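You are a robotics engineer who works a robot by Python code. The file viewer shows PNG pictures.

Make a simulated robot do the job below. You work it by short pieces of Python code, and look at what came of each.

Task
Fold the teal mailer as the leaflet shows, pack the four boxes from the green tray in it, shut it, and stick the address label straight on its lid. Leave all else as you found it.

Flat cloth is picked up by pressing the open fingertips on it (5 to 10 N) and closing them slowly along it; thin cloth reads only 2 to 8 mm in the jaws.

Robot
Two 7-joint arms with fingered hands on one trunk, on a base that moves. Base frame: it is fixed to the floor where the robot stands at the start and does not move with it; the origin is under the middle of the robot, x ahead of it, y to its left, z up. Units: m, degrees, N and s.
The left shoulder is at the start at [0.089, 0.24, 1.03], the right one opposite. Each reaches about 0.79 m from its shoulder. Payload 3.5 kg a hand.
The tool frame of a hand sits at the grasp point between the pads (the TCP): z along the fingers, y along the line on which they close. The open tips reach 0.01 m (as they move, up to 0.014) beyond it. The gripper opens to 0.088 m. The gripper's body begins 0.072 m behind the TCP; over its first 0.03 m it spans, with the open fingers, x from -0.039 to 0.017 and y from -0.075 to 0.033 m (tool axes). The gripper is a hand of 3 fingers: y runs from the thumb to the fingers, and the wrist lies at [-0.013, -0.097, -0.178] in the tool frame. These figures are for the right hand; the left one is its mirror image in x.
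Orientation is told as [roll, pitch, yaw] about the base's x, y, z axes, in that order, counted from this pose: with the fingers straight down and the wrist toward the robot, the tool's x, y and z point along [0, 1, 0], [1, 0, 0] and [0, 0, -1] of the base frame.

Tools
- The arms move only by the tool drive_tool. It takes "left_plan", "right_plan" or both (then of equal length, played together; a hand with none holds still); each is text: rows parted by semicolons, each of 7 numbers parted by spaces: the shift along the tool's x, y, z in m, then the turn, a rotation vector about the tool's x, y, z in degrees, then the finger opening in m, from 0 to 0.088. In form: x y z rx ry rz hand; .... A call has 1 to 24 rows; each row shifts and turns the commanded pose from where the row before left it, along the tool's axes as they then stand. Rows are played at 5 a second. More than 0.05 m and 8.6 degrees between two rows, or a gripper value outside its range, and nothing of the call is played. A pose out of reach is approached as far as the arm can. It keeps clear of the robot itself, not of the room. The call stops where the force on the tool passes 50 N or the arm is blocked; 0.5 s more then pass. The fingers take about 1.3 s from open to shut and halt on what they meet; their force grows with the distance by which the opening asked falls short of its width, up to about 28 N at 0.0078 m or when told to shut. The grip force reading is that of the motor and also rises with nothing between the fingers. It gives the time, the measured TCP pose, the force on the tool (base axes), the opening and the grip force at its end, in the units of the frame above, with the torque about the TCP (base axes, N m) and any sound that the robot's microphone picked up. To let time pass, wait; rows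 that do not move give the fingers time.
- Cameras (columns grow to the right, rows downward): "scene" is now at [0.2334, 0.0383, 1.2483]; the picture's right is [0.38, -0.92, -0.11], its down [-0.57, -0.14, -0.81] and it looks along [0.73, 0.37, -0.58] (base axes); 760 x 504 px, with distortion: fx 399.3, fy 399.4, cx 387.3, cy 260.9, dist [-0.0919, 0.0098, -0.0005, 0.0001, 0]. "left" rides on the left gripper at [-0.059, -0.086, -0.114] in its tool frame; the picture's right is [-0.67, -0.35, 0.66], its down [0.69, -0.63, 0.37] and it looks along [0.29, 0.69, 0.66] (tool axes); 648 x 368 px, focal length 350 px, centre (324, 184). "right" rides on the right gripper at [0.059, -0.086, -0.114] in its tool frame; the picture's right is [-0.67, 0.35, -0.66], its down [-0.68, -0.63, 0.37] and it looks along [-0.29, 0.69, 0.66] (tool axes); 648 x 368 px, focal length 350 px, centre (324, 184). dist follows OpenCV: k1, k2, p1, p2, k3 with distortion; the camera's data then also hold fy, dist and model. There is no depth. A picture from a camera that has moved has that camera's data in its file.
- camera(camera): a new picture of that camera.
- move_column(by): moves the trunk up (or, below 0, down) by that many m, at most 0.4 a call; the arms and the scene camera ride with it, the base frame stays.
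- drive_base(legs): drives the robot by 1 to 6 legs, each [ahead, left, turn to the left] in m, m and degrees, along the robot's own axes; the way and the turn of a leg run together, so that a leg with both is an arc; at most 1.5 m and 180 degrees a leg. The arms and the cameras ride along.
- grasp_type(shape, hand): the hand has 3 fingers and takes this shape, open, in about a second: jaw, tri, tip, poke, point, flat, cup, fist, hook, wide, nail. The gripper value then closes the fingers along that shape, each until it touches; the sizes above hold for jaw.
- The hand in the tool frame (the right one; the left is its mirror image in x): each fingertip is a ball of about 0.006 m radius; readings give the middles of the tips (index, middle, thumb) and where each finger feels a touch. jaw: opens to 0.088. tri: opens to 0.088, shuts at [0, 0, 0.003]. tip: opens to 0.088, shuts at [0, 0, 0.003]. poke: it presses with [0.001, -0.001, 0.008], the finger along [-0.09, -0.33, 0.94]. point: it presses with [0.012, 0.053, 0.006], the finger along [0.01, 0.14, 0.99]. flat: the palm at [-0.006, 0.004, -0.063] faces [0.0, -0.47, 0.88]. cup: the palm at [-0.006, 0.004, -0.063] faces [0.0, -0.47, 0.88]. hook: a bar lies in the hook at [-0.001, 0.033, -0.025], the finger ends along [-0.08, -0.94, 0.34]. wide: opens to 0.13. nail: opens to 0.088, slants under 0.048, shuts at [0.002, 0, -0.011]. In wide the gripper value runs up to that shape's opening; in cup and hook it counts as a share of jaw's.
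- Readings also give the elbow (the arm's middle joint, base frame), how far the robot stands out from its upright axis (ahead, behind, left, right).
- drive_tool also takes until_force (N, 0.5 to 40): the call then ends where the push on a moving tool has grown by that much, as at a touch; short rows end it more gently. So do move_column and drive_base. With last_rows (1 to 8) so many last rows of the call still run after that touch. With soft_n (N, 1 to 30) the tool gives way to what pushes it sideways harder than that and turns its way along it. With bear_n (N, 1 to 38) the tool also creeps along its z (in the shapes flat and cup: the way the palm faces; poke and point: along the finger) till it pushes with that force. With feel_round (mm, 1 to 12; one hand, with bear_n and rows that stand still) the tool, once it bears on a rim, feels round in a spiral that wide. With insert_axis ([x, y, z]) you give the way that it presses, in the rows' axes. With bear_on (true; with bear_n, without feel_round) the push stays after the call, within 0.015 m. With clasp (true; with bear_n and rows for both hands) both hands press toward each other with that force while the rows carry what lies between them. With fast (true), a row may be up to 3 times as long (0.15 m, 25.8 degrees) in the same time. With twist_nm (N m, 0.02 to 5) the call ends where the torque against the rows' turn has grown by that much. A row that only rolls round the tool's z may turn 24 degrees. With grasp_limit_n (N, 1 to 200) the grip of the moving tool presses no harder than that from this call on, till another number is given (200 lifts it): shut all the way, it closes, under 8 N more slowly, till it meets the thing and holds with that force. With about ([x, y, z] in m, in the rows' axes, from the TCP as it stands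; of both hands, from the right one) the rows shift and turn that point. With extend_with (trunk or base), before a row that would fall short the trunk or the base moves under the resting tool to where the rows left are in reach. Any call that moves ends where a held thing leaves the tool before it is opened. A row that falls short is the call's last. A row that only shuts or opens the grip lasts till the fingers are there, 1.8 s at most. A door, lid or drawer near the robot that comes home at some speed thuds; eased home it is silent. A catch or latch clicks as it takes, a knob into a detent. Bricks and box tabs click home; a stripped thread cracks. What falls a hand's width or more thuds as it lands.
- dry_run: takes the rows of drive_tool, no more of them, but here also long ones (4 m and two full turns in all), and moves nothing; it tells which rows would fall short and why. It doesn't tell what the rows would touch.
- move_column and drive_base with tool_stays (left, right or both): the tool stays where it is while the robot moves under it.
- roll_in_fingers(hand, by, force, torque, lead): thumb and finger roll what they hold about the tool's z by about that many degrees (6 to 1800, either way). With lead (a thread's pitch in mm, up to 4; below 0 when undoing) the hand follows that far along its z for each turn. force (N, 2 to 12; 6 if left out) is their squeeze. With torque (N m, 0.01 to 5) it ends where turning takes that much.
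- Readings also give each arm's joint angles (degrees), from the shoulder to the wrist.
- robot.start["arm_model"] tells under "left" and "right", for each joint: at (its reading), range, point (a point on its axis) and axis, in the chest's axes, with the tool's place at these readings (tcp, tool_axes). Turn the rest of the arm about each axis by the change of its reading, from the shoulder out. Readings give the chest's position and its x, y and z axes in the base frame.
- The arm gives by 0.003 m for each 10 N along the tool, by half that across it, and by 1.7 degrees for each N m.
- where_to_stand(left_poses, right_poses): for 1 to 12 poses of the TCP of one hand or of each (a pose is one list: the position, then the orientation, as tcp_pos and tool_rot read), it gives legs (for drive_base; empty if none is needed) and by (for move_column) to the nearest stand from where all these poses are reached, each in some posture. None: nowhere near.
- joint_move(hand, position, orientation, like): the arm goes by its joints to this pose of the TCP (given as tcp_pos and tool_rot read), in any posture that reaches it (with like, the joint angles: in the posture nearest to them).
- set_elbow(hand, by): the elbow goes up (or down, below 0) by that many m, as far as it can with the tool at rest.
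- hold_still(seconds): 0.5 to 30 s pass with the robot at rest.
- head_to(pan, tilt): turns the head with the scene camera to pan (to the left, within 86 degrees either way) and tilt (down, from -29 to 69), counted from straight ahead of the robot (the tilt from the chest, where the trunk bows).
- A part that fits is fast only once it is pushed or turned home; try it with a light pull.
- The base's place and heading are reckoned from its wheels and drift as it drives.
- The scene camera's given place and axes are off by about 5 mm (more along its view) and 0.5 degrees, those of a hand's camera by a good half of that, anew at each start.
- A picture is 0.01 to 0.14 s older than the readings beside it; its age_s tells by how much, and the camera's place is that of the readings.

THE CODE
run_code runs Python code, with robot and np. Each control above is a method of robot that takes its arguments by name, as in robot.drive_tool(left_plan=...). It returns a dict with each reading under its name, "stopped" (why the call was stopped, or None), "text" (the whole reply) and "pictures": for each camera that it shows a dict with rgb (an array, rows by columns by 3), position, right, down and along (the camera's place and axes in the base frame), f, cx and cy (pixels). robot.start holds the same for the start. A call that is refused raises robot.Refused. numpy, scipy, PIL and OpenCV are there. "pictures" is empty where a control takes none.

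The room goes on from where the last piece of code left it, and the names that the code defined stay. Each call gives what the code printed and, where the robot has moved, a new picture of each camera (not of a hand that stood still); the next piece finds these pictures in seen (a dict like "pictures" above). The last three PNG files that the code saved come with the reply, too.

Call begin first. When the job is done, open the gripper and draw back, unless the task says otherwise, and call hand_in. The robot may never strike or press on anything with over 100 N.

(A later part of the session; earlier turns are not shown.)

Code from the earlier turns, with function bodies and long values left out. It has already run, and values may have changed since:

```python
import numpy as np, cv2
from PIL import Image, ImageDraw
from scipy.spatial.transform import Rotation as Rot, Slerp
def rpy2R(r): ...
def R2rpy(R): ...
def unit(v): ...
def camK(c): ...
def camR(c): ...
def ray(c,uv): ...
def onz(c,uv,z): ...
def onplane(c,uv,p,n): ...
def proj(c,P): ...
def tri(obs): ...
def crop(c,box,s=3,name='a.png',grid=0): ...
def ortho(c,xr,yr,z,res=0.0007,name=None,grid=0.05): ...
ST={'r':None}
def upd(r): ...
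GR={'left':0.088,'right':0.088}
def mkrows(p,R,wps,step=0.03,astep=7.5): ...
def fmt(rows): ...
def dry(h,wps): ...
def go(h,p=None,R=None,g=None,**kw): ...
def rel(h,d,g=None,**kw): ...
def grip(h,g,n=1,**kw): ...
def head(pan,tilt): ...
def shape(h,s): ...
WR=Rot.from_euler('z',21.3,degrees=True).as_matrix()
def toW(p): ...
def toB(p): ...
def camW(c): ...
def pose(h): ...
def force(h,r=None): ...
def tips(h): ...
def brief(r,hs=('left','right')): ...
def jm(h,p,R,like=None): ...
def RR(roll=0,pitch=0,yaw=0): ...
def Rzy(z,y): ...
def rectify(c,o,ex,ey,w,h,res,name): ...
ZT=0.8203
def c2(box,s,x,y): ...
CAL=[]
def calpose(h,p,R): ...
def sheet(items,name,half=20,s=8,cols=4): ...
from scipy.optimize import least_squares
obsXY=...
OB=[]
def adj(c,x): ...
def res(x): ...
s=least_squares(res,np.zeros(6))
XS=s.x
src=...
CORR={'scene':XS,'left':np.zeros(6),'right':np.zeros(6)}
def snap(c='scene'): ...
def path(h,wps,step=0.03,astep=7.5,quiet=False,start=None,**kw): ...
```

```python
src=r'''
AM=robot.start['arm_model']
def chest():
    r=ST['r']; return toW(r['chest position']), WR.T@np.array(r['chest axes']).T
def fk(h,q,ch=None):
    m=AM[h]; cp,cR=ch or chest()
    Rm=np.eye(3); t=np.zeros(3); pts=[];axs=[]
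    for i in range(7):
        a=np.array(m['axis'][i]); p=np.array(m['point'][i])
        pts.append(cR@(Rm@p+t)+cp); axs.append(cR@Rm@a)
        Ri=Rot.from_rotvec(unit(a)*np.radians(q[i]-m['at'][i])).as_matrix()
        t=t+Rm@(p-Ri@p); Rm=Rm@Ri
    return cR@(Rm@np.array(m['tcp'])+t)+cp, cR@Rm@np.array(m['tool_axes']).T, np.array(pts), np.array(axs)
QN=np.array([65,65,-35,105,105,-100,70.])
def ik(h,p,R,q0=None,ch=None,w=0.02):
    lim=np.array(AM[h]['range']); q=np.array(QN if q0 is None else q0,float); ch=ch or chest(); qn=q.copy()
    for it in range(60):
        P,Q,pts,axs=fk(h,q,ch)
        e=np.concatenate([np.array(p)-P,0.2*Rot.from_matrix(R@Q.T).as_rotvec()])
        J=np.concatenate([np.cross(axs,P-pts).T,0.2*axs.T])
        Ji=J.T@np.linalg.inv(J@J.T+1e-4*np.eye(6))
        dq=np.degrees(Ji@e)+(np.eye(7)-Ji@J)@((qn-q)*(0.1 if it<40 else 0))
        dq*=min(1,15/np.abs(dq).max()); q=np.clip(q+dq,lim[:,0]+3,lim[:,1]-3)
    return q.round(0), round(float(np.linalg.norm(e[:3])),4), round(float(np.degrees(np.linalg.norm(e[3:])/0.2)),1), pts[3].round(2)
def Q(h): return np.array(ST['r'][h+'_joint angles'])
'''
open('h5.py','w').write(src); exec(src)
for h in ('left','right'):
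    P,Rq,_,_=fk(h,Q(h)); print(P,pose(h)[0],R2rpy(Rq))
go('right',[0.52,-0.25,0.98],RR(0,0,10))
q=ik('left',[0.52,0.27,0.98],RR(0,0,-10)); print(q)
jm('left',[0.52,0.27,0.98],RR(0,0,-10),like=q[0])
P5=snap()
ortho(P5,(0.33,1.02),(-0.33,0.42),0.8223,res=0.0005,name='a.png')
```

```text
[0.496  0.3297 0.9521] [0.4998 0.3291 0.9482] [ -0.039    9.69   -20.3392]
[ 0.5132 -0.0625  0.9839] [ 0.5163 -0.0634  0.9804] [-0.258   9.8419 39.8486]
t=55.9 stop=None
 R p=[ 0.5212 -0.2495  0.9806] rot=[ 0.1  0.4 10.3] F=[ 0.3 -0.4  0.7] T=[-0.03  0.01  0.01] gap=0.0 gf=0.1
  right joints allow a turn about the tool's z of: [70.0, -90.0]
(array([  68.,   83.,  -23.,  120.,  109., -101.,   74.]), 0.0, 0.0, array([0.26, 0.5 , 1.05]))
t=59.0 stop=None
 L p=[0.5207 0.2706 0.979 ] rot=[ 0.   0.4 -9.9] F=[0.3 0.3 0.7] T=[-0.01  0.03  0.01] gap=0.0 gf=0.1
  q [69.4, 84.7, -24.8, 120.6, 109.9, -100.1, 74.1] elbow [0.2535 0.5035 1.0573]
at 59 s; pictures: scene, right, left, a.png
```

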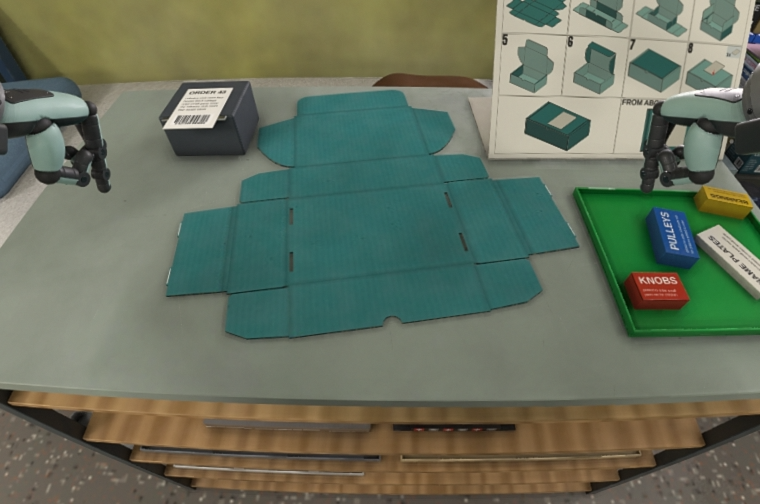

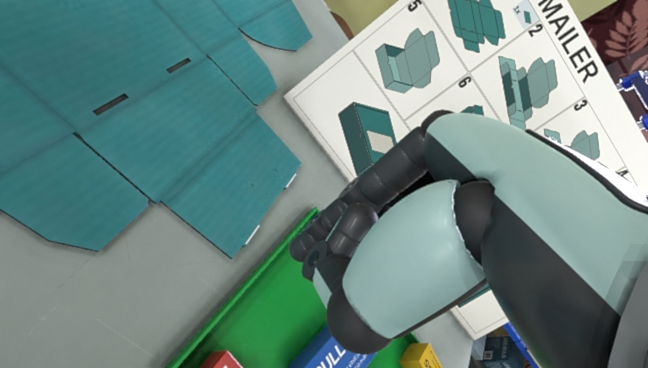

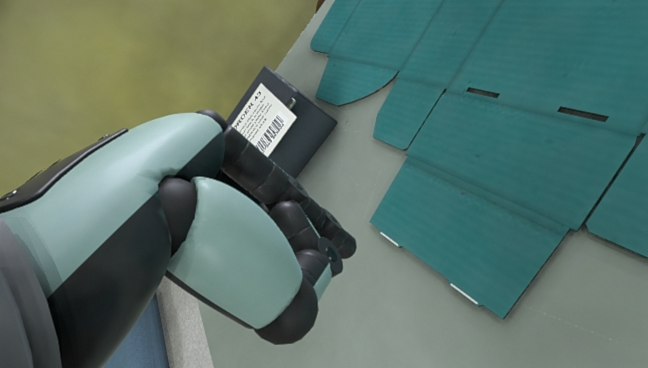

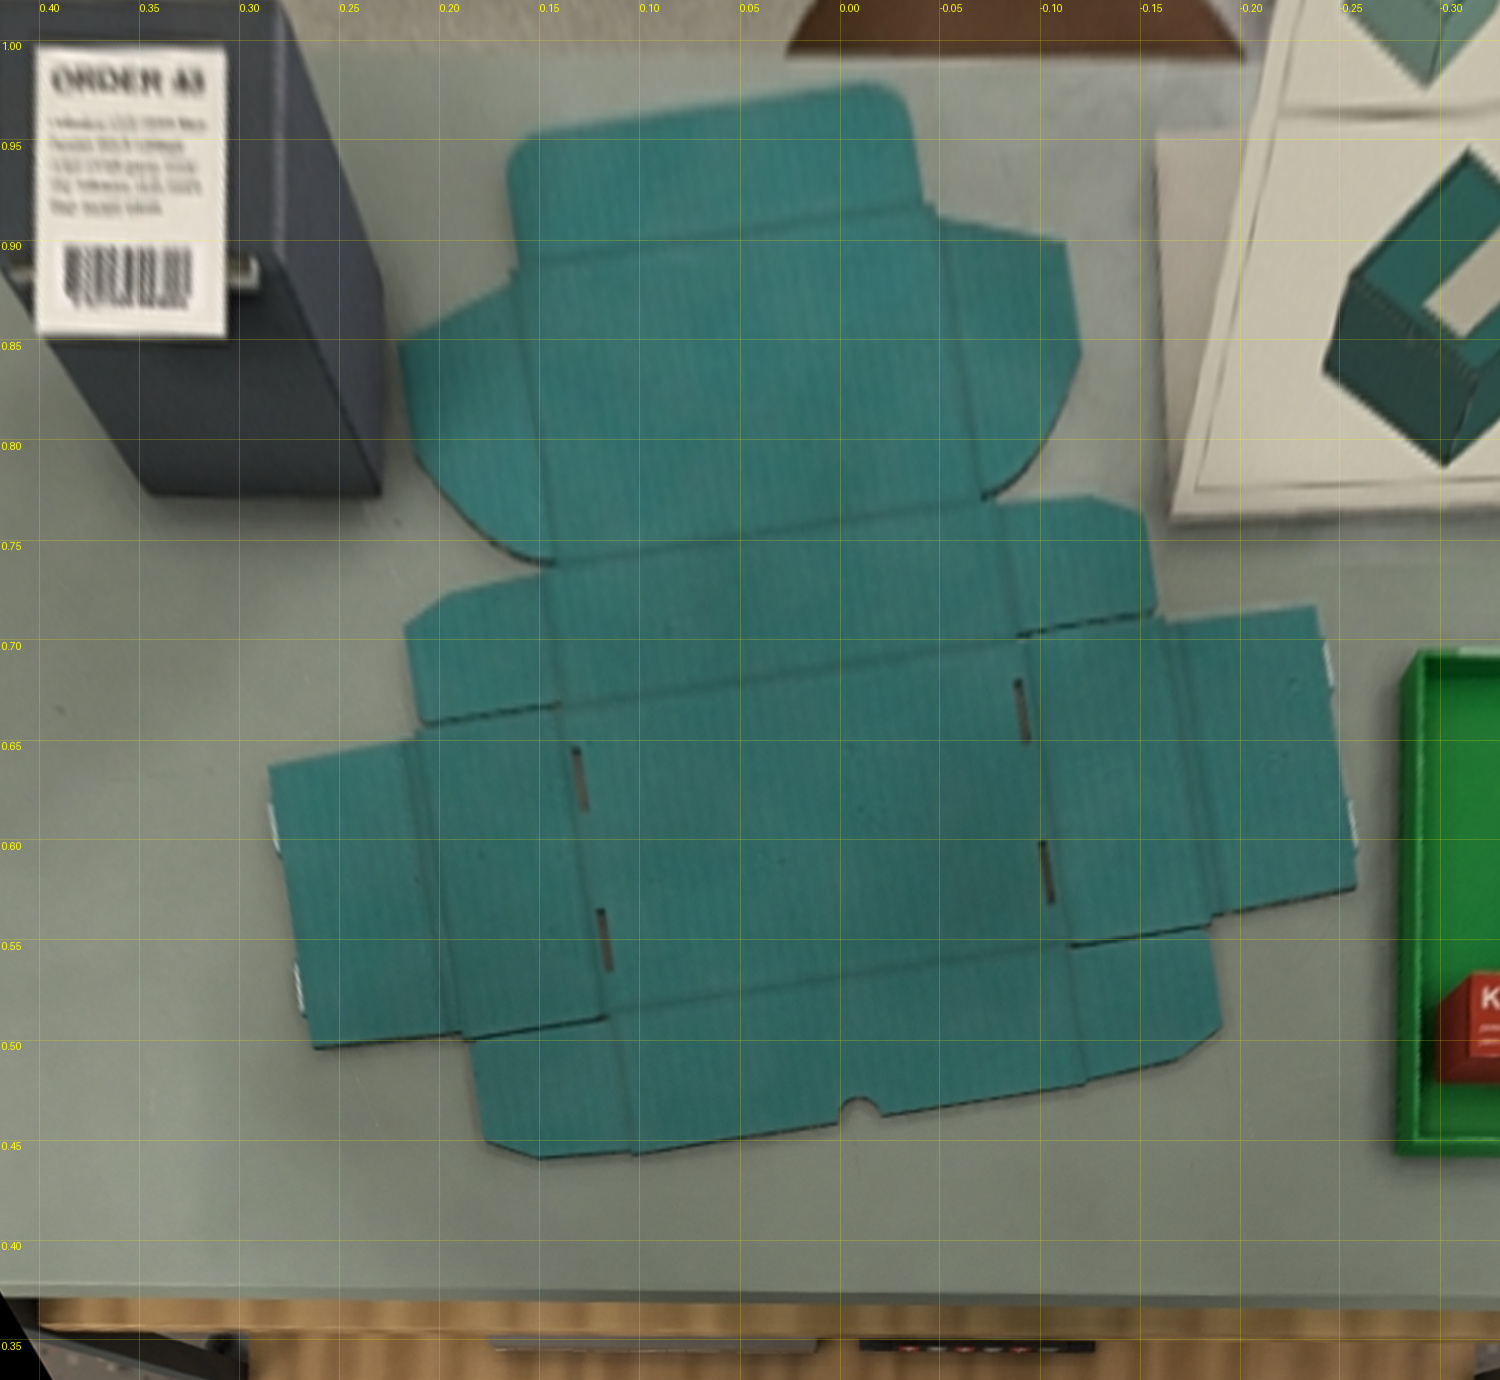

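```python
src=r'''
BX={'c':np.array([0.6069,0.0123]),'a':8.6}
def BR(): return Rot.from_euler('z',BX['a'],degrees=True).as_matrix()
def B(u,v,w=0): return BR()@np.array([u,v,w],float)+np.array([BX['c'][0],BX['c'][1],ZT])
def inB(p): return (np.array(p)-np.array([BX['c'][0],BX['c'][1],ZT]))@BR()
def camB(c):
    d=dict(c); d['position']=inB(c['position'])
    for k in ('right','down','along'): d[k]=BR().T@c[k]
    return d
def RB(roll=0,pitch=0,yaw=0): return BR()@RR(roll,pitch,yaw)
'''
open('h6.py','w').write(src); exec(src)
ortho(camB(P5),(-0.18,0.39),(-0.3,0.3),0.002,res=0.0004,name='a.png')
CLs=snap('left');CRs=snap('right')
a=ortho(camB(CLs),(-0.18,0.39),(0.0,0.3),0.002,res=0.0004); b=ortho(camB(CRs),(-0.18,0.39),(-0.3,0.0),0.002,res=0.0004)
im=Image.new('RGB',(a.width+b.width,a.height)); im.paste(a,(0,0)); im.paste(b,(a.width,0)); im.save('b.png')
```

```text
at 59 s; pictures: a.png, b.png
```

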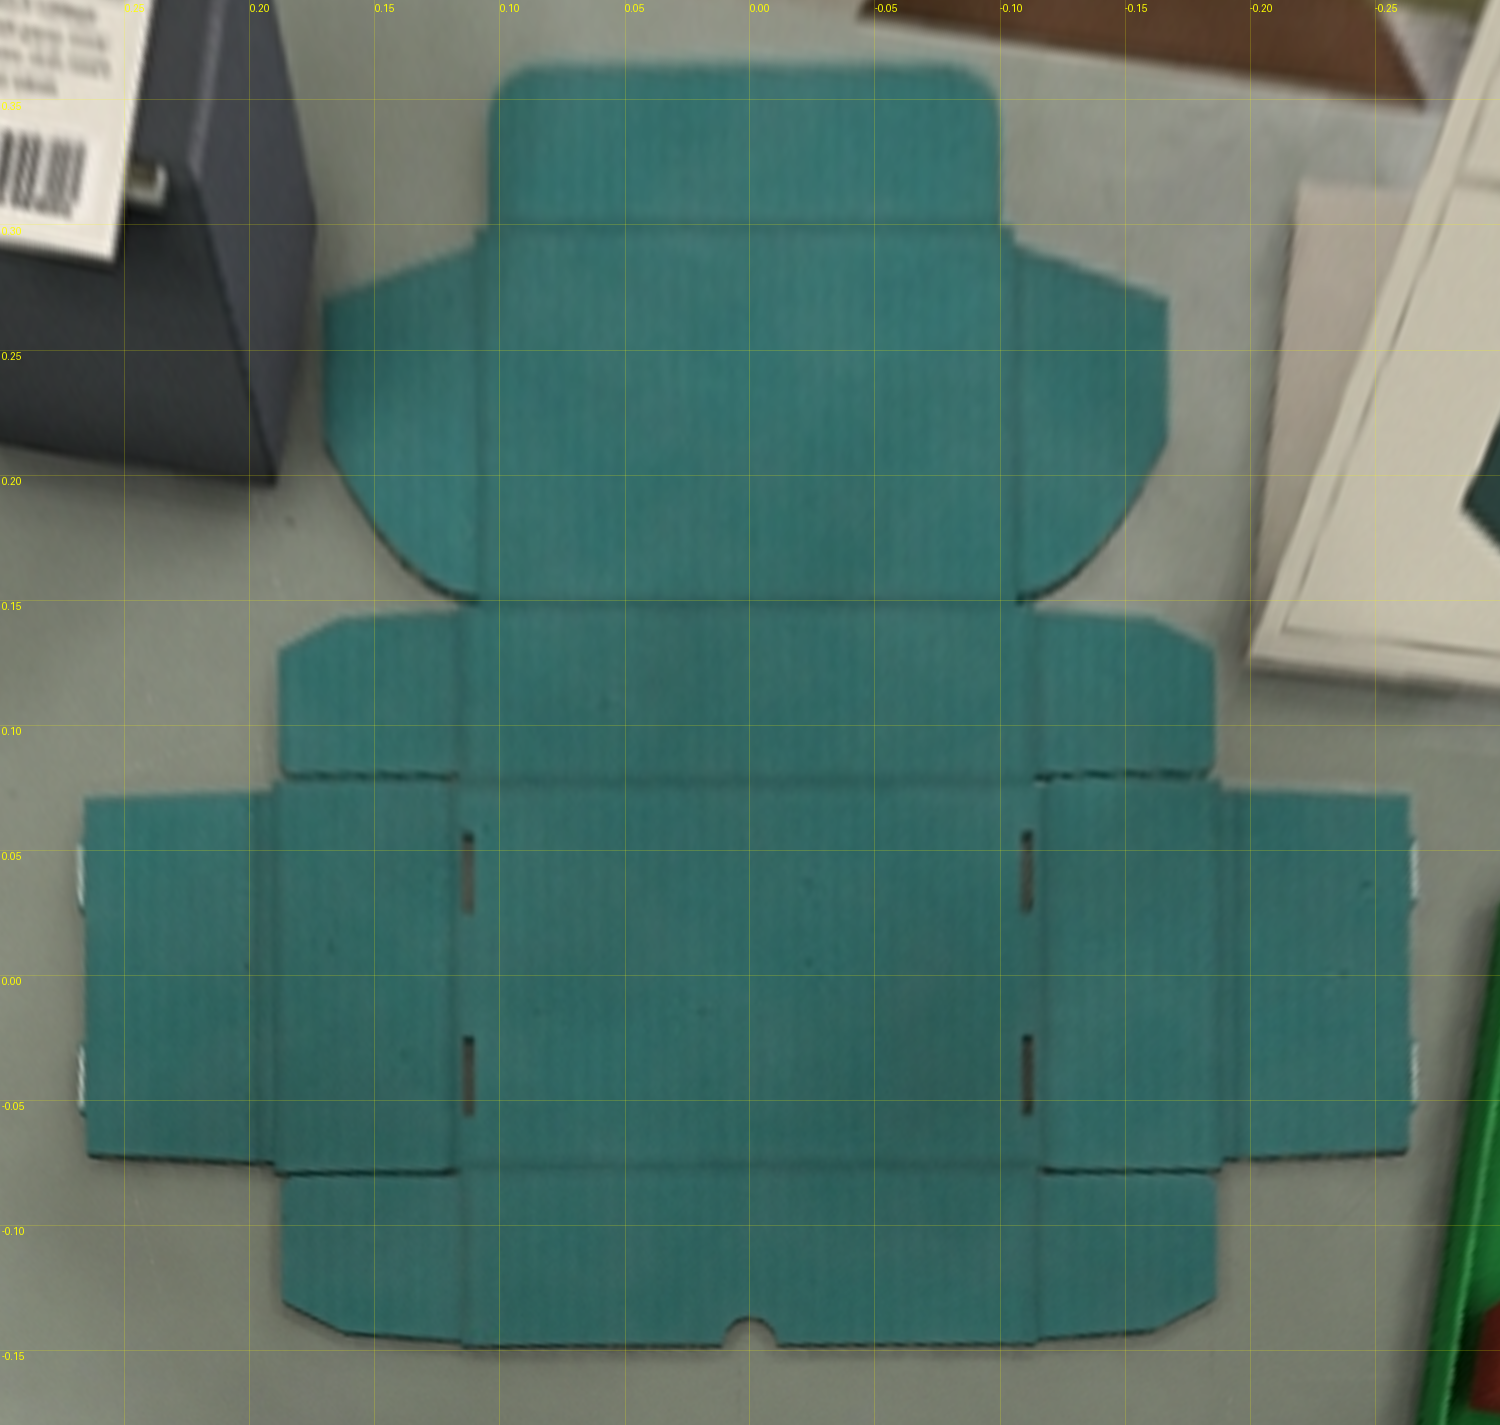

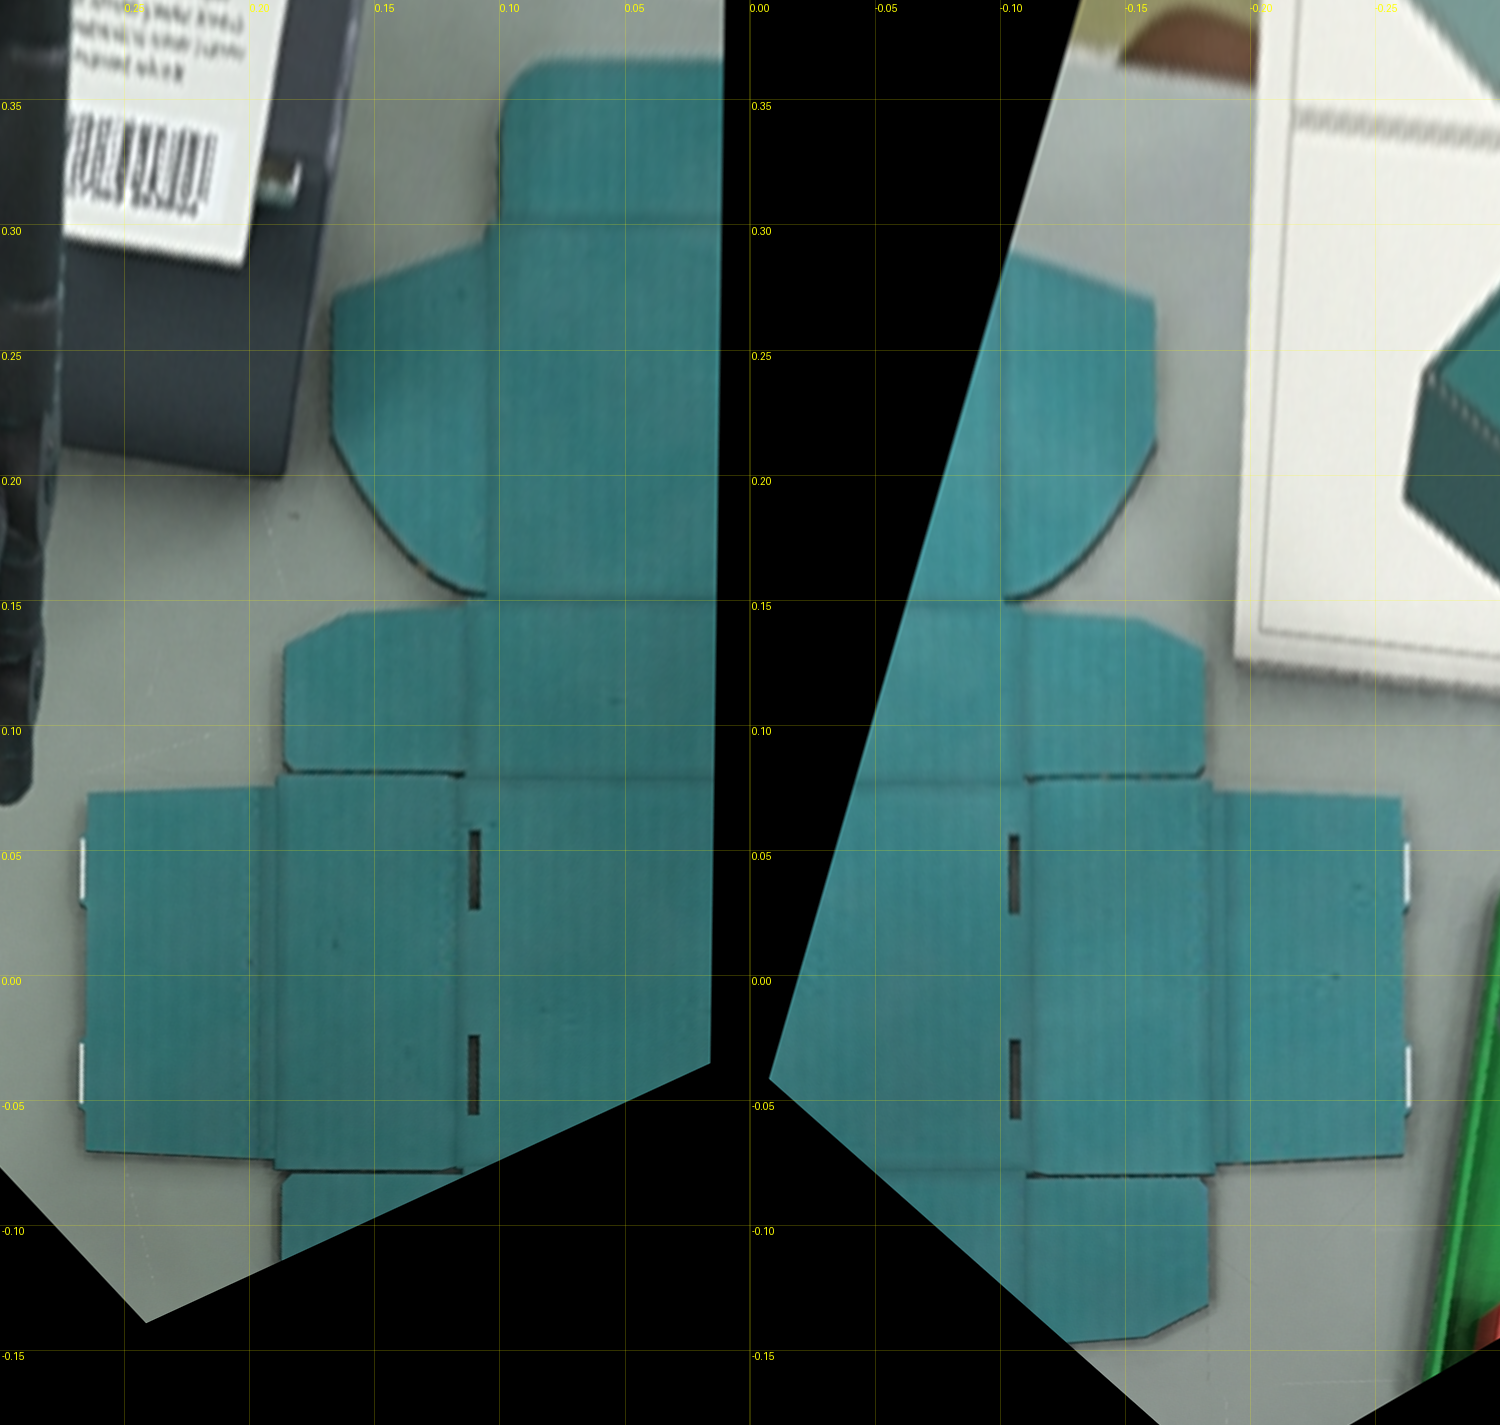

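```python
src=r'''
BX['c']=B(0.0007,0.0005)[:2]
ANG=dict(F=0,K=0,FL=0,FR=0,KL=0,KR=0,SL=0,SR=0,PL=0,PR=0,IL=0,IR=0,LID=0,TK=0,WL=0,WR=0)
def hT(p,ax,a):
    T=np.eye(4); Rm=Rot.from_rotvec(np.array(ax,float)*np.radians(a)).as_matrix(); p=np.array(p,float)
    T[:3,:3]=Rm; T[:3,3]=p-Rm@p; return T
HZ=0.001
def frames(A):
    T={'B':np.eye(4)}
    T['F']=hT([-0.077,0,HZ],[0,1,0],A['F']); T['K']=hT([0.077,0,HZ],[0,-1,0],A['K'])
    T['LID']=T['K']@hT([0.149,0,HZ],[0,-1,0],A['LID']); T['TK']=T['LID']@hT([0.299,0,HZ],[0,-1,0],A['TK'])
    for s,n in ((1,'L'),(-1,'R')):
        T['F'+n]=T['F']@hT([0,s*0.1145,HZ],[s,0,0],A['F'+n]); T['K'+n]=T['K']@hT([0,s*0.1145,HZ],[s,0,0],A['K'+n])
        T['S'+n]=hT([0,s*0.1175,HZ],[s,0,0],A['S'+n]); T['P'+n]=T['S'+n]@hT([0,s*0.189,HZ],[s,0,0],A['P'+n]); T['I'+n]=T['P'+n]@hT([0,s*0.1955,HZ],[s,0,0],A['I'+n])
        T['W'+n]=T['LID']@hT([0,s*0.1075,HZ],[s,0,0],A['W'+n])
    return T
POLY={'B':[(-.077,-.1175),(-.077,.1175),(.077,.1175),(.077,-.1175)],
'F':[(-.077,-.1145),(-.148,-.1145),(-.148,-.011),(-.137,0),(-.148,.011),(-.148,.1145),(-.077,.1145)],
'K':[(.077,-.1145),(.149,-.1145),(.149,.1145),(.077,.1145)],
'LID':[(.149,-.1075),(.299,-.1075),(.299,.1075),(.149,.1075)],
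'TK':[(.299,-.102),(.346,-.102),(.359,-.097),(.364,-.084),(.364,.084),(.359,.097),(.346,.102),(.299,.102)]}
for s,n in ((1,'L'),(-1,'R')):
    m=lambda L:[(u,s*v) for u,v in L]
    POLY['F'+n]=m([(-.080,.1145),(-.146,.1145),(-.143,.162),(-.130,.187),(-.080,.187)])
    POLY['K'+n]=m([(.080,.1145),(.146,.1145),(.143,.162),(.130,.187),(.080,.187)])
    POLY['S'+n]=m([(-.078,.1175),(-.078,.189),(.078,.189),(.078,.1175)])
    POLY['P'+n]=m([(-.074,.189),(-.074,.1955),(.074,.1955),(.074,.189)])
    POLY['I'+n]=m([(-.074,.1955),(-.071,.2645),(-.055,.2645),(-.053,.268),(-.028,.268),(-.026,.2645),(.026,.2645),(.028,.268),(.053,.268),(.055,.2645),(.071,.2645),(.074,.1955)])
    POLY['W'+n]=m([(.151,.1075),(.153,.119),(.165,.137),(.185,.153),(.213,.169),(.270,.169),(.291,.1075)])
SLOTS=[[(a*.025,s*.109),(a*.057,s*.109),(a*.057,s*.114),(a*.025,s*.114)] for a in (1,-1) for s in (1,-1)]
def MP(n,u,v,w=0,A=None):
    T=frames({**ANG,**(A or {})})[n]; q=T@np.array([u,v,HZ+w,1]); return B(*q[:3])
def overlay(c,box=None,s=2,name='a.png',A=None,extra=None,grid=20,draw=True,gam=1):
    H,W=c['rgb'].shape[:2]; box=box or (0,0,W,H)
    cc=c if gam==1 else {**c,'rgb':((c['rgb']/255.)**gam*255).astype('u1')}
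    im=crop(cc,box,s,name,grid); d=ImageDraw.Draw(im,'RGBA'); T=frames({**ANG,**(A or {})})
    def line(P,col):
        P=np.array(P); P=np.concatenate([np.linspace(P[i],P[(i+1)%len(P)],6) for i in range(len(P))])
        if ((P-c['position'])@c['along']).min()<0.02: return
        uv=(proj(c,P)-box[:2]+.5)*s; d.line([tuple(x) for x in uv],fill=col)
    if draw:
        for n,pl in POLY.items(): line([B(*(T[n]@np.array([u,v,HZ,1]))[:3]) for u,v in pl],(255,255,0,150) if n!='B' else (255,120,0,150))
        for pl in SLOTS: line([B(u,v,0.002) for u,v in pl],(255,120,0,150))
    for p in (extra if extra is not None else []):
        X,Y=(proj(c,p)[0]-box[:2]+.5)*s; d.ellipse([X-3,Y-3,X+3,Y+3],outline='red')
    im.save(name); return im
'''
open('h7.py','w').write(src); exec(src)
overlay(P5,(140,70,600,360),3)
cp,cR=chest()
for dz in (0,0.1,0.2):
    ch=(cp+[0,0,dz],cR); print(dz)
    for h,p,R in [('left',B(0,0.08,0.01),RB(0,0,-70)),('left',B(0,0.08,0.01),RB(0,0,-100)),('right',B(-0.15,-0.05,0),RB()),('right',B(-0.15,-0.05,0),RB(0,-30,0)),('right',B(0.14,-0.15,0),RB(0,0,0)),('right',B(0.0,-0.27,0),RB(0,0,90)),('left',B(0.0,0.27,0),RB(0,0,-90)),('right',B(0.25,-0.17,0),RB(0,-20,60))]:
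        print(h,p,R2rpy(R),ik(h,p,R,ch=ch))
```

```text
0
left [0.5956 0.092  0.8303] [  0.    0.  -61.4] (array([ 69.,  42., -33.,  92.,  98., -90.,  14.]), 0.0, 0.0, array([0.36, 0.37, 0.92]))
left [0.5956 0.092  0.8303] [  0.    0.  -91.4] (array([  72.,   33.,  -25.,   76.,  117., -110.,  -14.]), 0.0, 0.0, array([0.38, 0.33, 0.91]))
right [ 0.4667 -0.059   0.8203] [0.  0.  8.6] (array([  72.,   44.,  -54.,  130.,   82., -125.,  121.]), 0.0, 0.0, array([ 0.37, -0.36,  0.93]))
right [ 0.4667 -0.059   0.8203] [  0.  -30.    8.6] (array([  51.,   38.,  -57.,  140.,   27., -118.,  107.]), 0.0, 0.0, array([ 0.3 , -0.37,  0.83]))
right [ 0.7684 -0.1145  0.8203] [0.  0.  8.6] (array([ 91.,  29., -51.,  44.,  73., -71.,  45.]), 0.0, 0.0, array([ 0.41, -0.26,  0.99]))
right [ 0.6479 -0.2541  0.8203] [ 0.   0.  98.6] (array([  79.,   38.,  -15.,   40.,  126., -131.,  -40.]), 0.0, 0.0, array([ 0.39, -0.34,  0.96]))
left [0.5671 0.2799 0.8203] [  0.    0.  -81.4] (array([  54.,   51.,   -9.,   84.,  127., -117.,  -17.]), 0.0, 0.0, array([0.3 , 0.43, 0.9 ]))
right [ 0.8801 -0.1178  0.8203] [  0.  -20.   68.6] (array([ 95.,  19., -14.,   5., 106., -73., -63.]), 0.1279, 4.8, array([ 0.41, -0.24,  0.97]))
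0.1
left [0.5956 0.092  0.8303] [  0.    0.  -61.4] (array([ 61.,  39., -38.,  86.,  89., -76.,   2.]), 0.0, 0.0, array([0.34, 0.36, 0.97]))
left [0.5956 0.092  0.8303] [  0.    0.  -91.4] (array([ 65.,  30., -29.,  70., 108., -98., -29.]), 0.0, 0.0, array([0.36, 0.32, 0.97]))
right [ 0.4667 -0.059   0.8203] [0.  0.  8.6] (array([  54.,   37.,  -55.,  123.,   56., -113.,  105.]), 0.0, 0.0, array([ 0.31, -0.36,  0.94]))
right [ 0.4667 -0.059   0.8203] [  0.  -30.    8.6] (array([  46.,   40.,  -68.,  128.,    5., -100.,  110.]), 0.0, 0.0, array([ 0.27, -0.38,  0.92]))
right [ 0.7684 -0.1145  0.8203] [0.  0.  8.6] (array([ 87.,  22., -56.,  31.,  69., -54.,  36.]), 0.0, 0.0, array([ 0.41, -0.23,  1.05]))
right [ 0.6479 -0.2541  0.8203] [ 0.   0.  98.6] (array([  78.,   33.,  -20.,   24.,  116., -114.,  -64.]), 0.0, 0.0, array([ 0.39, -0.31,  1.04]))
left [0.5671 0.2799 0.8203] [  0.    0.  -81.4] (array([  48.,   46.,  -12.,   77.,  116., -105.,  -33.]), 0.0, 0.0, array([0.28, 0.42, 0.96]))
right [ 0.8801 -0.1178  0.8203] [  0.  -20.   68.6] (array([ 86.,  16., -17.,   8., 110., -64., -73.]), 0.1477, 6.4, array([ 0.4 , -0.24,  1.02]))
0.2
left [0.5956 0.092  0.8303] [  0.    0.  -61.4] (array([ 57.,  33., -43.,  74.,  84., -62., -12.]), 0.0, 0.0, array([0.32, 0.34, 1.04]))
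left [0.5956 0.092  0.8303] [  0.    0.  -91.4] (array([ 62.,  24., -32.,  55., 102., -86., -47.]), 0.0, 0.0, array([0.35, 0.3 , 1.05]))
right [ 0.4667 -0.059   0.8203] [0.  0.  8.6] (array([ 47.,  34., -61., 111.,  35., -93.,  97.]), 0.0, 0.0, array([ 0.28, -0.36,  1.01]))
right [ 0.4667 -0.059   0.8203] [  0.  -30.    8.6] (array([ 45.,  37., -79., 110.,  -9., -88., 121.]), 0.0, 0.0, array([ 0.26, -0.37,  1.  ]))
right [ 0.7684 -0.1145  0.8203] [0.  0.  8.6] (array([ 84.,  18., -88.,  23.,  86., -31.,  35.]), 0.0257, 1.1, array([ 0.39, -0.19,  1.11]))
right [ 0.6479 -0.2541  0.8203] [ 0.   0.  98.6] (array([  71.,   28.,  -18.,   20.,  105., -102.,  -78.]), 0.0224, 1.9, array([ 0.4 , -0.28,  1.13]))
left [0.5671 0.2799 0.8203] [  0.    0.  -81.4] (array([ 46.,  41., -18.,  63., 109., -92., -51.]), 0.0, 0.0, array([0.28, 0.4 , 1.04]))
right [ 0.8801 -0.1178  0.8203] [  0.  -20.   68.6] (array([ 78.,  13., -23.,  10., 117., -50., -86.]), 0.1611, 13.2, array([ 0.38, -0.24,  1.08]))
at 59 s; pictures: a.png
```

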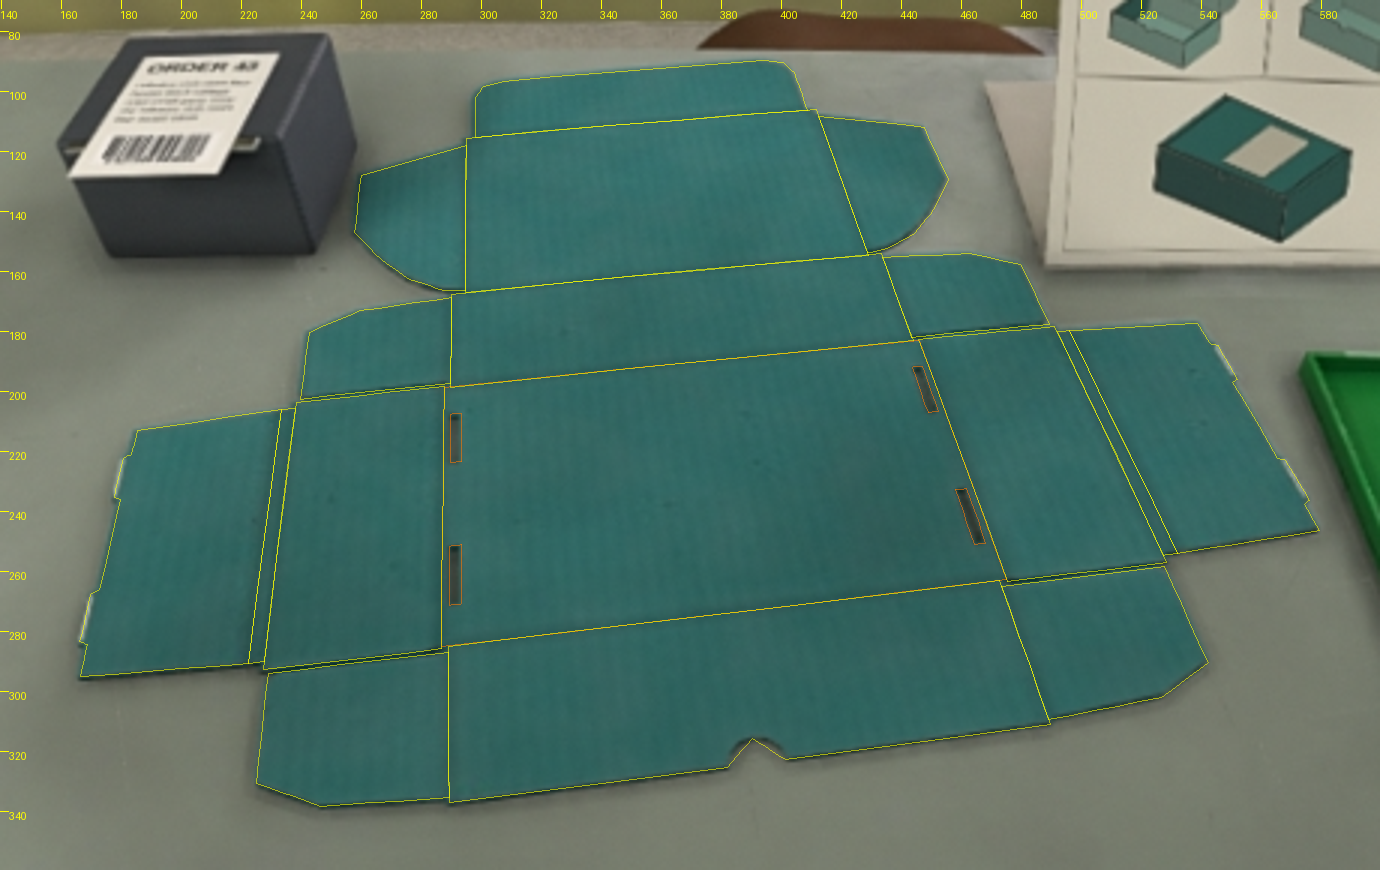

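```python
r=upd(robot.move_column(by=0.1)); brief(r); print(chest(),r['trunk travel left (down, up)'])
shape('right','nail')
go('right',[0.43,-0.15,0.86],RB(),0.03)
r=go('right',[0.43,-0.15,0.79],RB(),0.03,step=0.004,until_force=3)
print(r['right_fingertips'],tips('right')-[0,0,ZT],Q('right'))
head(0,40)
C=snap('right'); crop(C,(220,140,420,368),5,'a.png')
```

```text
t=60.8 stop=None
 L p=[0.5225 0.2699 1.078 ] rot=[  0.1   0.5 -10. ] F=[-0.7 -0.2  0.1] T=[0.02 0.03 0.02] gap=0.0 gf=0.1
 R p=[ 0.5218 -0.2499  1.079 ] rot=[0.2 0.4 9.9] F=[-0.5 -0.   0.1] T=[0.04 0.02 0.01] gap=0.0 gf=0.2
(array([0.015 , 0.0004, 1.1481]), array([[ 0.9897, -0.0014,  0.1431],
       [ 0.0014,  1.    ,  0.0002],
       [-0.1431, -0.0001,  0.9897]])) [-0.225, 0.23]
t=64.0 stop=None
 R p=[ 0.4296 -0.1486  0.863 ] rot=[-0.2 -0.2  8.4] F=[-0.1  0.1  0.2] T=[-0.01  0.03  0.03] gap=0.0313 gf=0.0
  right joints allow a turn about the tool's z of: [40.0, -310.0]
t=67.3 stop=stopped in row 14 (right hand): the force on the tool changed by as much as was asked; the commanded pose now lies on the row's line, as far along as the tool got
 R p=[ 0.4309 -0.1518  0.8169] rot=[-0.1 -0.2  8.4] F=[ 0.6 -0.2  0.7] T=[ 0.03 -0.03  0.  ] gap=0.0304 gf=0.0
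  right_touch: [[0.0038, 0.0171, -0.0033], None, None]
  right joints allow a turn about the tool's z of: [50.0, -300.0]
  stopped in row 14 (right hand): the force on the tool changed by as much as was asked; the commanded pose now lies on the row's line, as far along as the tool got
[[0.0009, 0.0208, -0.0108], [-0.0074, -0.003, -0.0387], [0.0005, -0.0224, -0.0118]] [[ 0.4513 -0.1478  0.0075]
 [ 0.4289 -0.1595  0.0353]
 [ 0.4086 -0.1546  0.0083]] [ 48.5  57.5 -63.9 127.2  49.6 -88.6 100.6]
at 68 s; pictures: scene, right, left, a.png
```

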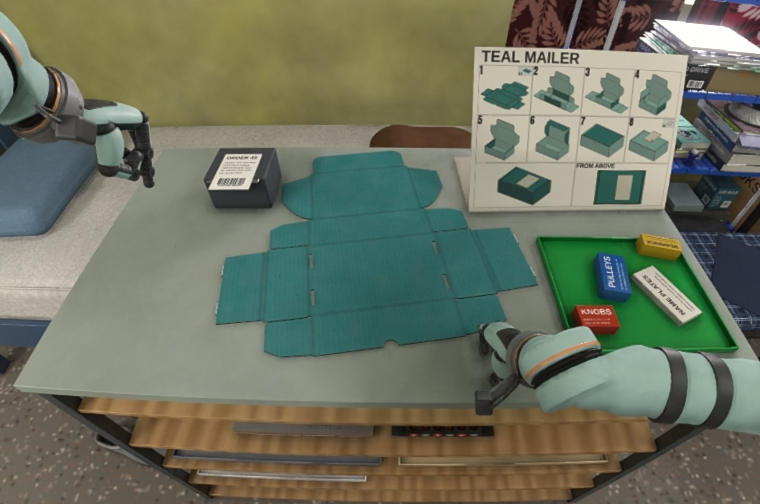

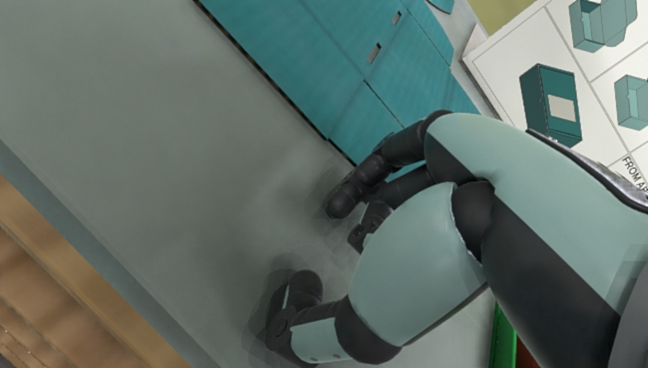

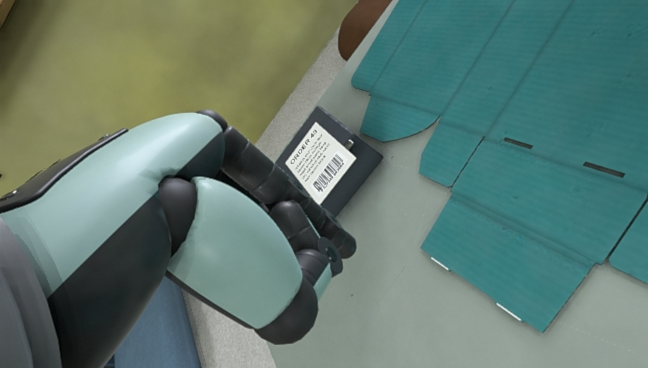

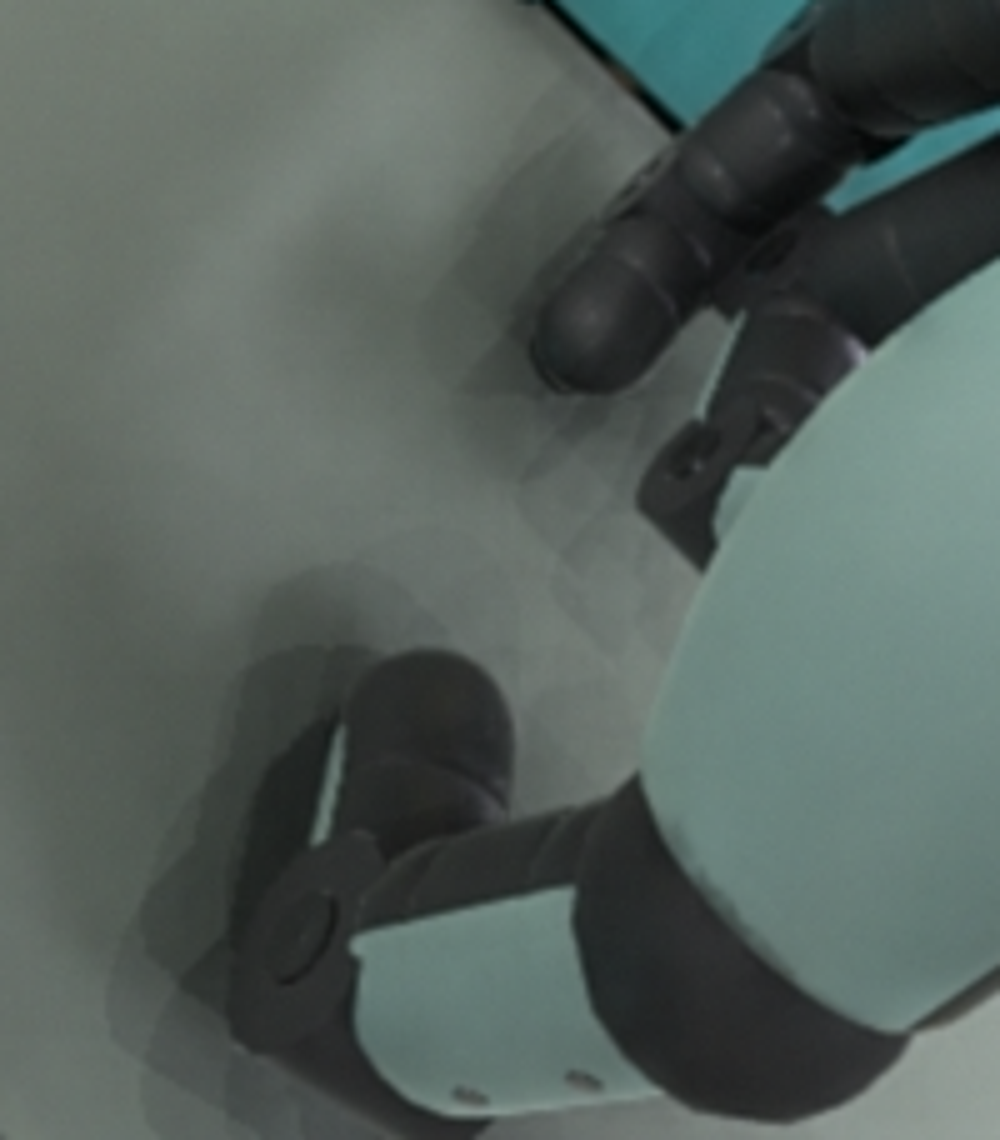

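```python
def Z(g): return [0,0,0,0,0,0,g]
def bear(h,N,n=4,on=True,**kw):
    r=upd(robot.drive_tool(**{h+'_plan':fmt([Z(GR[h])]*n)},bear_n=N,bear_on=on,**kw)); brief(r,(h,)); return r
rel('right',[0,0,0.03],quiet=True)
GR['left']=0.0
path('left',[(B(0.0,0.12,0.12),RB(0,0,-75),0),(B(0.0,0.07,0.025),RB(0,0,-75),0)])
go('left',B(0.0,0.07,0.0),RB(0,0,-75),step=0.004,until_force=2)
bear('left',6)
Rr=RB(0,-8,0)
th=np.array([0.0005,-0.0224,-0.0118])
path('right',[(B(-0.168,-0.05,0.03)-Rr@th,Rr,0.03)])
go('right',B(-0.168,-0.05,0.0)-Rr@th,Rr,step=0.003,until_force=2)
print(inB(tips('right')))
```

```text
t=72.0 stop=None
 L p=[0.6001 0.0809 0.8457] rot=[ -0.1   0.1 -66.5] F=[ 0.3 -0.6  0.5] T=[ 0.01 -0.01  0.  ] gap=0.0 gf=0.0
  left joints allow a turn about the tool's z of: [40.0, -150.0]
t=73.6 stop=stopped in row 5 (left hand): the force on the tool changed by as much as was asked; the commanded pose now lies on the row's line, as far along as the tool got
 L p=[0.5971 0.0823 0.8311] rot=[ -0.1   0.1 -66.5] F=[ 0.2 -0.3 -0.5] T=[-0.01  0.01  0.02] gap=0.0 gf=0.1
  left joints allow a turn about the tool's z of: [40.0, -150.0]
  stopped in row 5 (left hand): the force on the tool changed by as much as was asked; the commanded pose now lies on the row's line, as far along as the tool got
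t=74.5 stop=None
 L p=[0.597  0.0829 0.8311] rot=[ -0.2  -0.1 -66.5] F=[0.9 0.2 6.6] T=[-0.04  0.05  0.03] gap=0.0 gf=0.1
  left_mean force: [1.22, -0.42, 5.3]
  left_still pressing with: 6
  left_touch: [[-0.0038, 0.003, 0.0087], None, None]
  right_mean force: [0.44, -0.08, -0.15]
  left joints allow a turn about the tool's z of: [40.0, -150.0]
t=75.8 stop=None
 R p=[ 0.4716 -0.0613  0.8426] rot=[ 0.  -8.1  8.6] F=[0.2 0.5 1.5] T=[-0.02 -0.02  0.  ] gap=0.0307 gf=0.1
  left_still pressing with: 6
  left_touch: [[-0.004, 0.0038, 0.0077], None, None]
  right joints allow a turn about the tool's z of: [70.0, -60.0]
t=78.4 stop=stopped in row 11 (right hand): the force on the tool changed by as much as was asked; the commanded pose now lies on the row's line, as far along as the tool got
 R p=[ 0.4739 -0.057   0.818 ] rot=[ 0.  -8.   8.7] F=[ 0.6 -1.1  2.4] T=[-0.03  0.04  0.01] gap=0.0306 gf=0.1
  left_still pressing with: 6
  left_touch: [[-0.0045, 0.0036, 0.0088], None, None]
  right_touch: [None, None, [-0.0016, -0.0233, -0.0053]]
  right joints allow a turn about the tool's z of: [80.0, -60.0]
  stopped in row 11 (right hand): the force on the tool changed by as much as was asked; the commanded pose now lies on the row's line, as far along as the tool got
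[[-0.1225 -0.0482  0.0101]
 [-0.151  -0.0566  0.0356]
 [-0.1664 -0.0487  0.0063]]
at 78 s; pictures: scene, right, left
```

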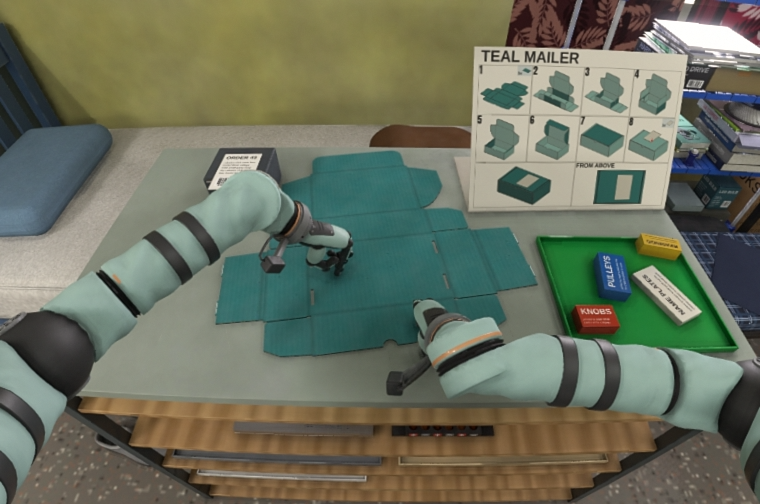

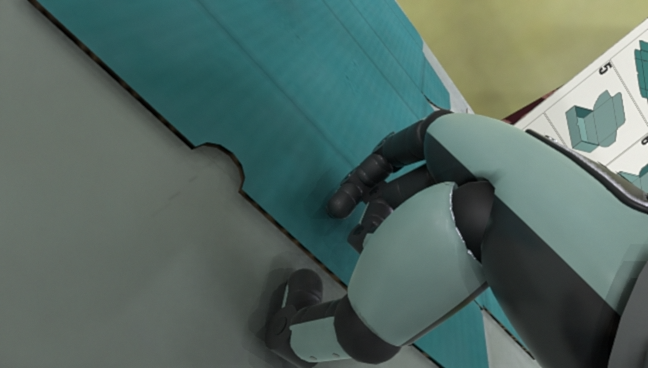

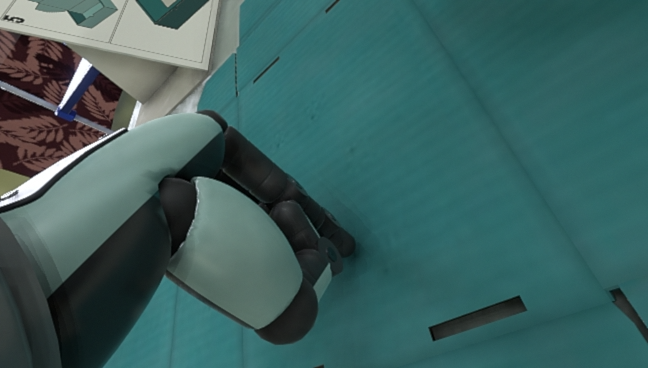

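```python
def rowsW(h,ds,g=None):
    p,R=pose(h); g=GR[h] if g is None else g
    return [list(R.T@np.array(d,float))+[0,0,0,g] for d in ds]
def stepW(h,ds,g=None,quiet=False,**kw):
    r=upd(robot.drive_tool(**{h+'_plan':fmt(rowsW(h,ds,g))},**kw))
    if g is not None: GR[h]=g
    if not quiet: brief(r,(h,))
    return r
def touch(h):
    t=ST['r'].get(h+'_touch'); p,R=pose(h)
    return None if t is None else [None if x is None else inB(p+R@np.array(x)).round(4) for x in t]
def mf(h):
    m=ST['r'].get(h+'_mean force'); return None if m is None else (BR().T@WR.T@np.array(m)).round(2)
U=BR()[:,0];V=BR()[:,1];UP=np.array([0,0,1.])
stepW('right',[U*0.004+UP*0.0003,U*0.004,0*U,0*U,0*U],quiet=True)
for i in range(4):
    r=stepW('right',[U*0.002,0*U,0*U,0*U],quiet=True)
    print(inB(tips('right')[2]),mf('right'),touch('right'),mf('left'),r['stopped'])
```

```text
[-0.1568 -0.0469  0.0055] [-1.75  0.56  3.27] [None, None, array([-0.1567, -0.0491, -0.0005])] [-0.18 -0.84  5.95] None
[-0.1542 -0.0452  0.0069] [-0.14  0.07  0.63] [None, None, array([-0.1532, -0.0476, -0.0008])] [-0.4  -1.11  5.68] None
[-0.1524 -0.0473  0.005 ] [-1.13 -0.16  3.18] [None, None, array([-0.1521, -0.049 , -0.0019])] [-0.01 -1.08  5.36] None
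[-0.1499 -0.0474  0.0068] [-1.8   0.66  3.2 ] [None, None, array([-0.1496, -0.0498,  0.0001])] [-0.15 -1.    3.17] None
at 85 s; pictures: scene, right, left
```

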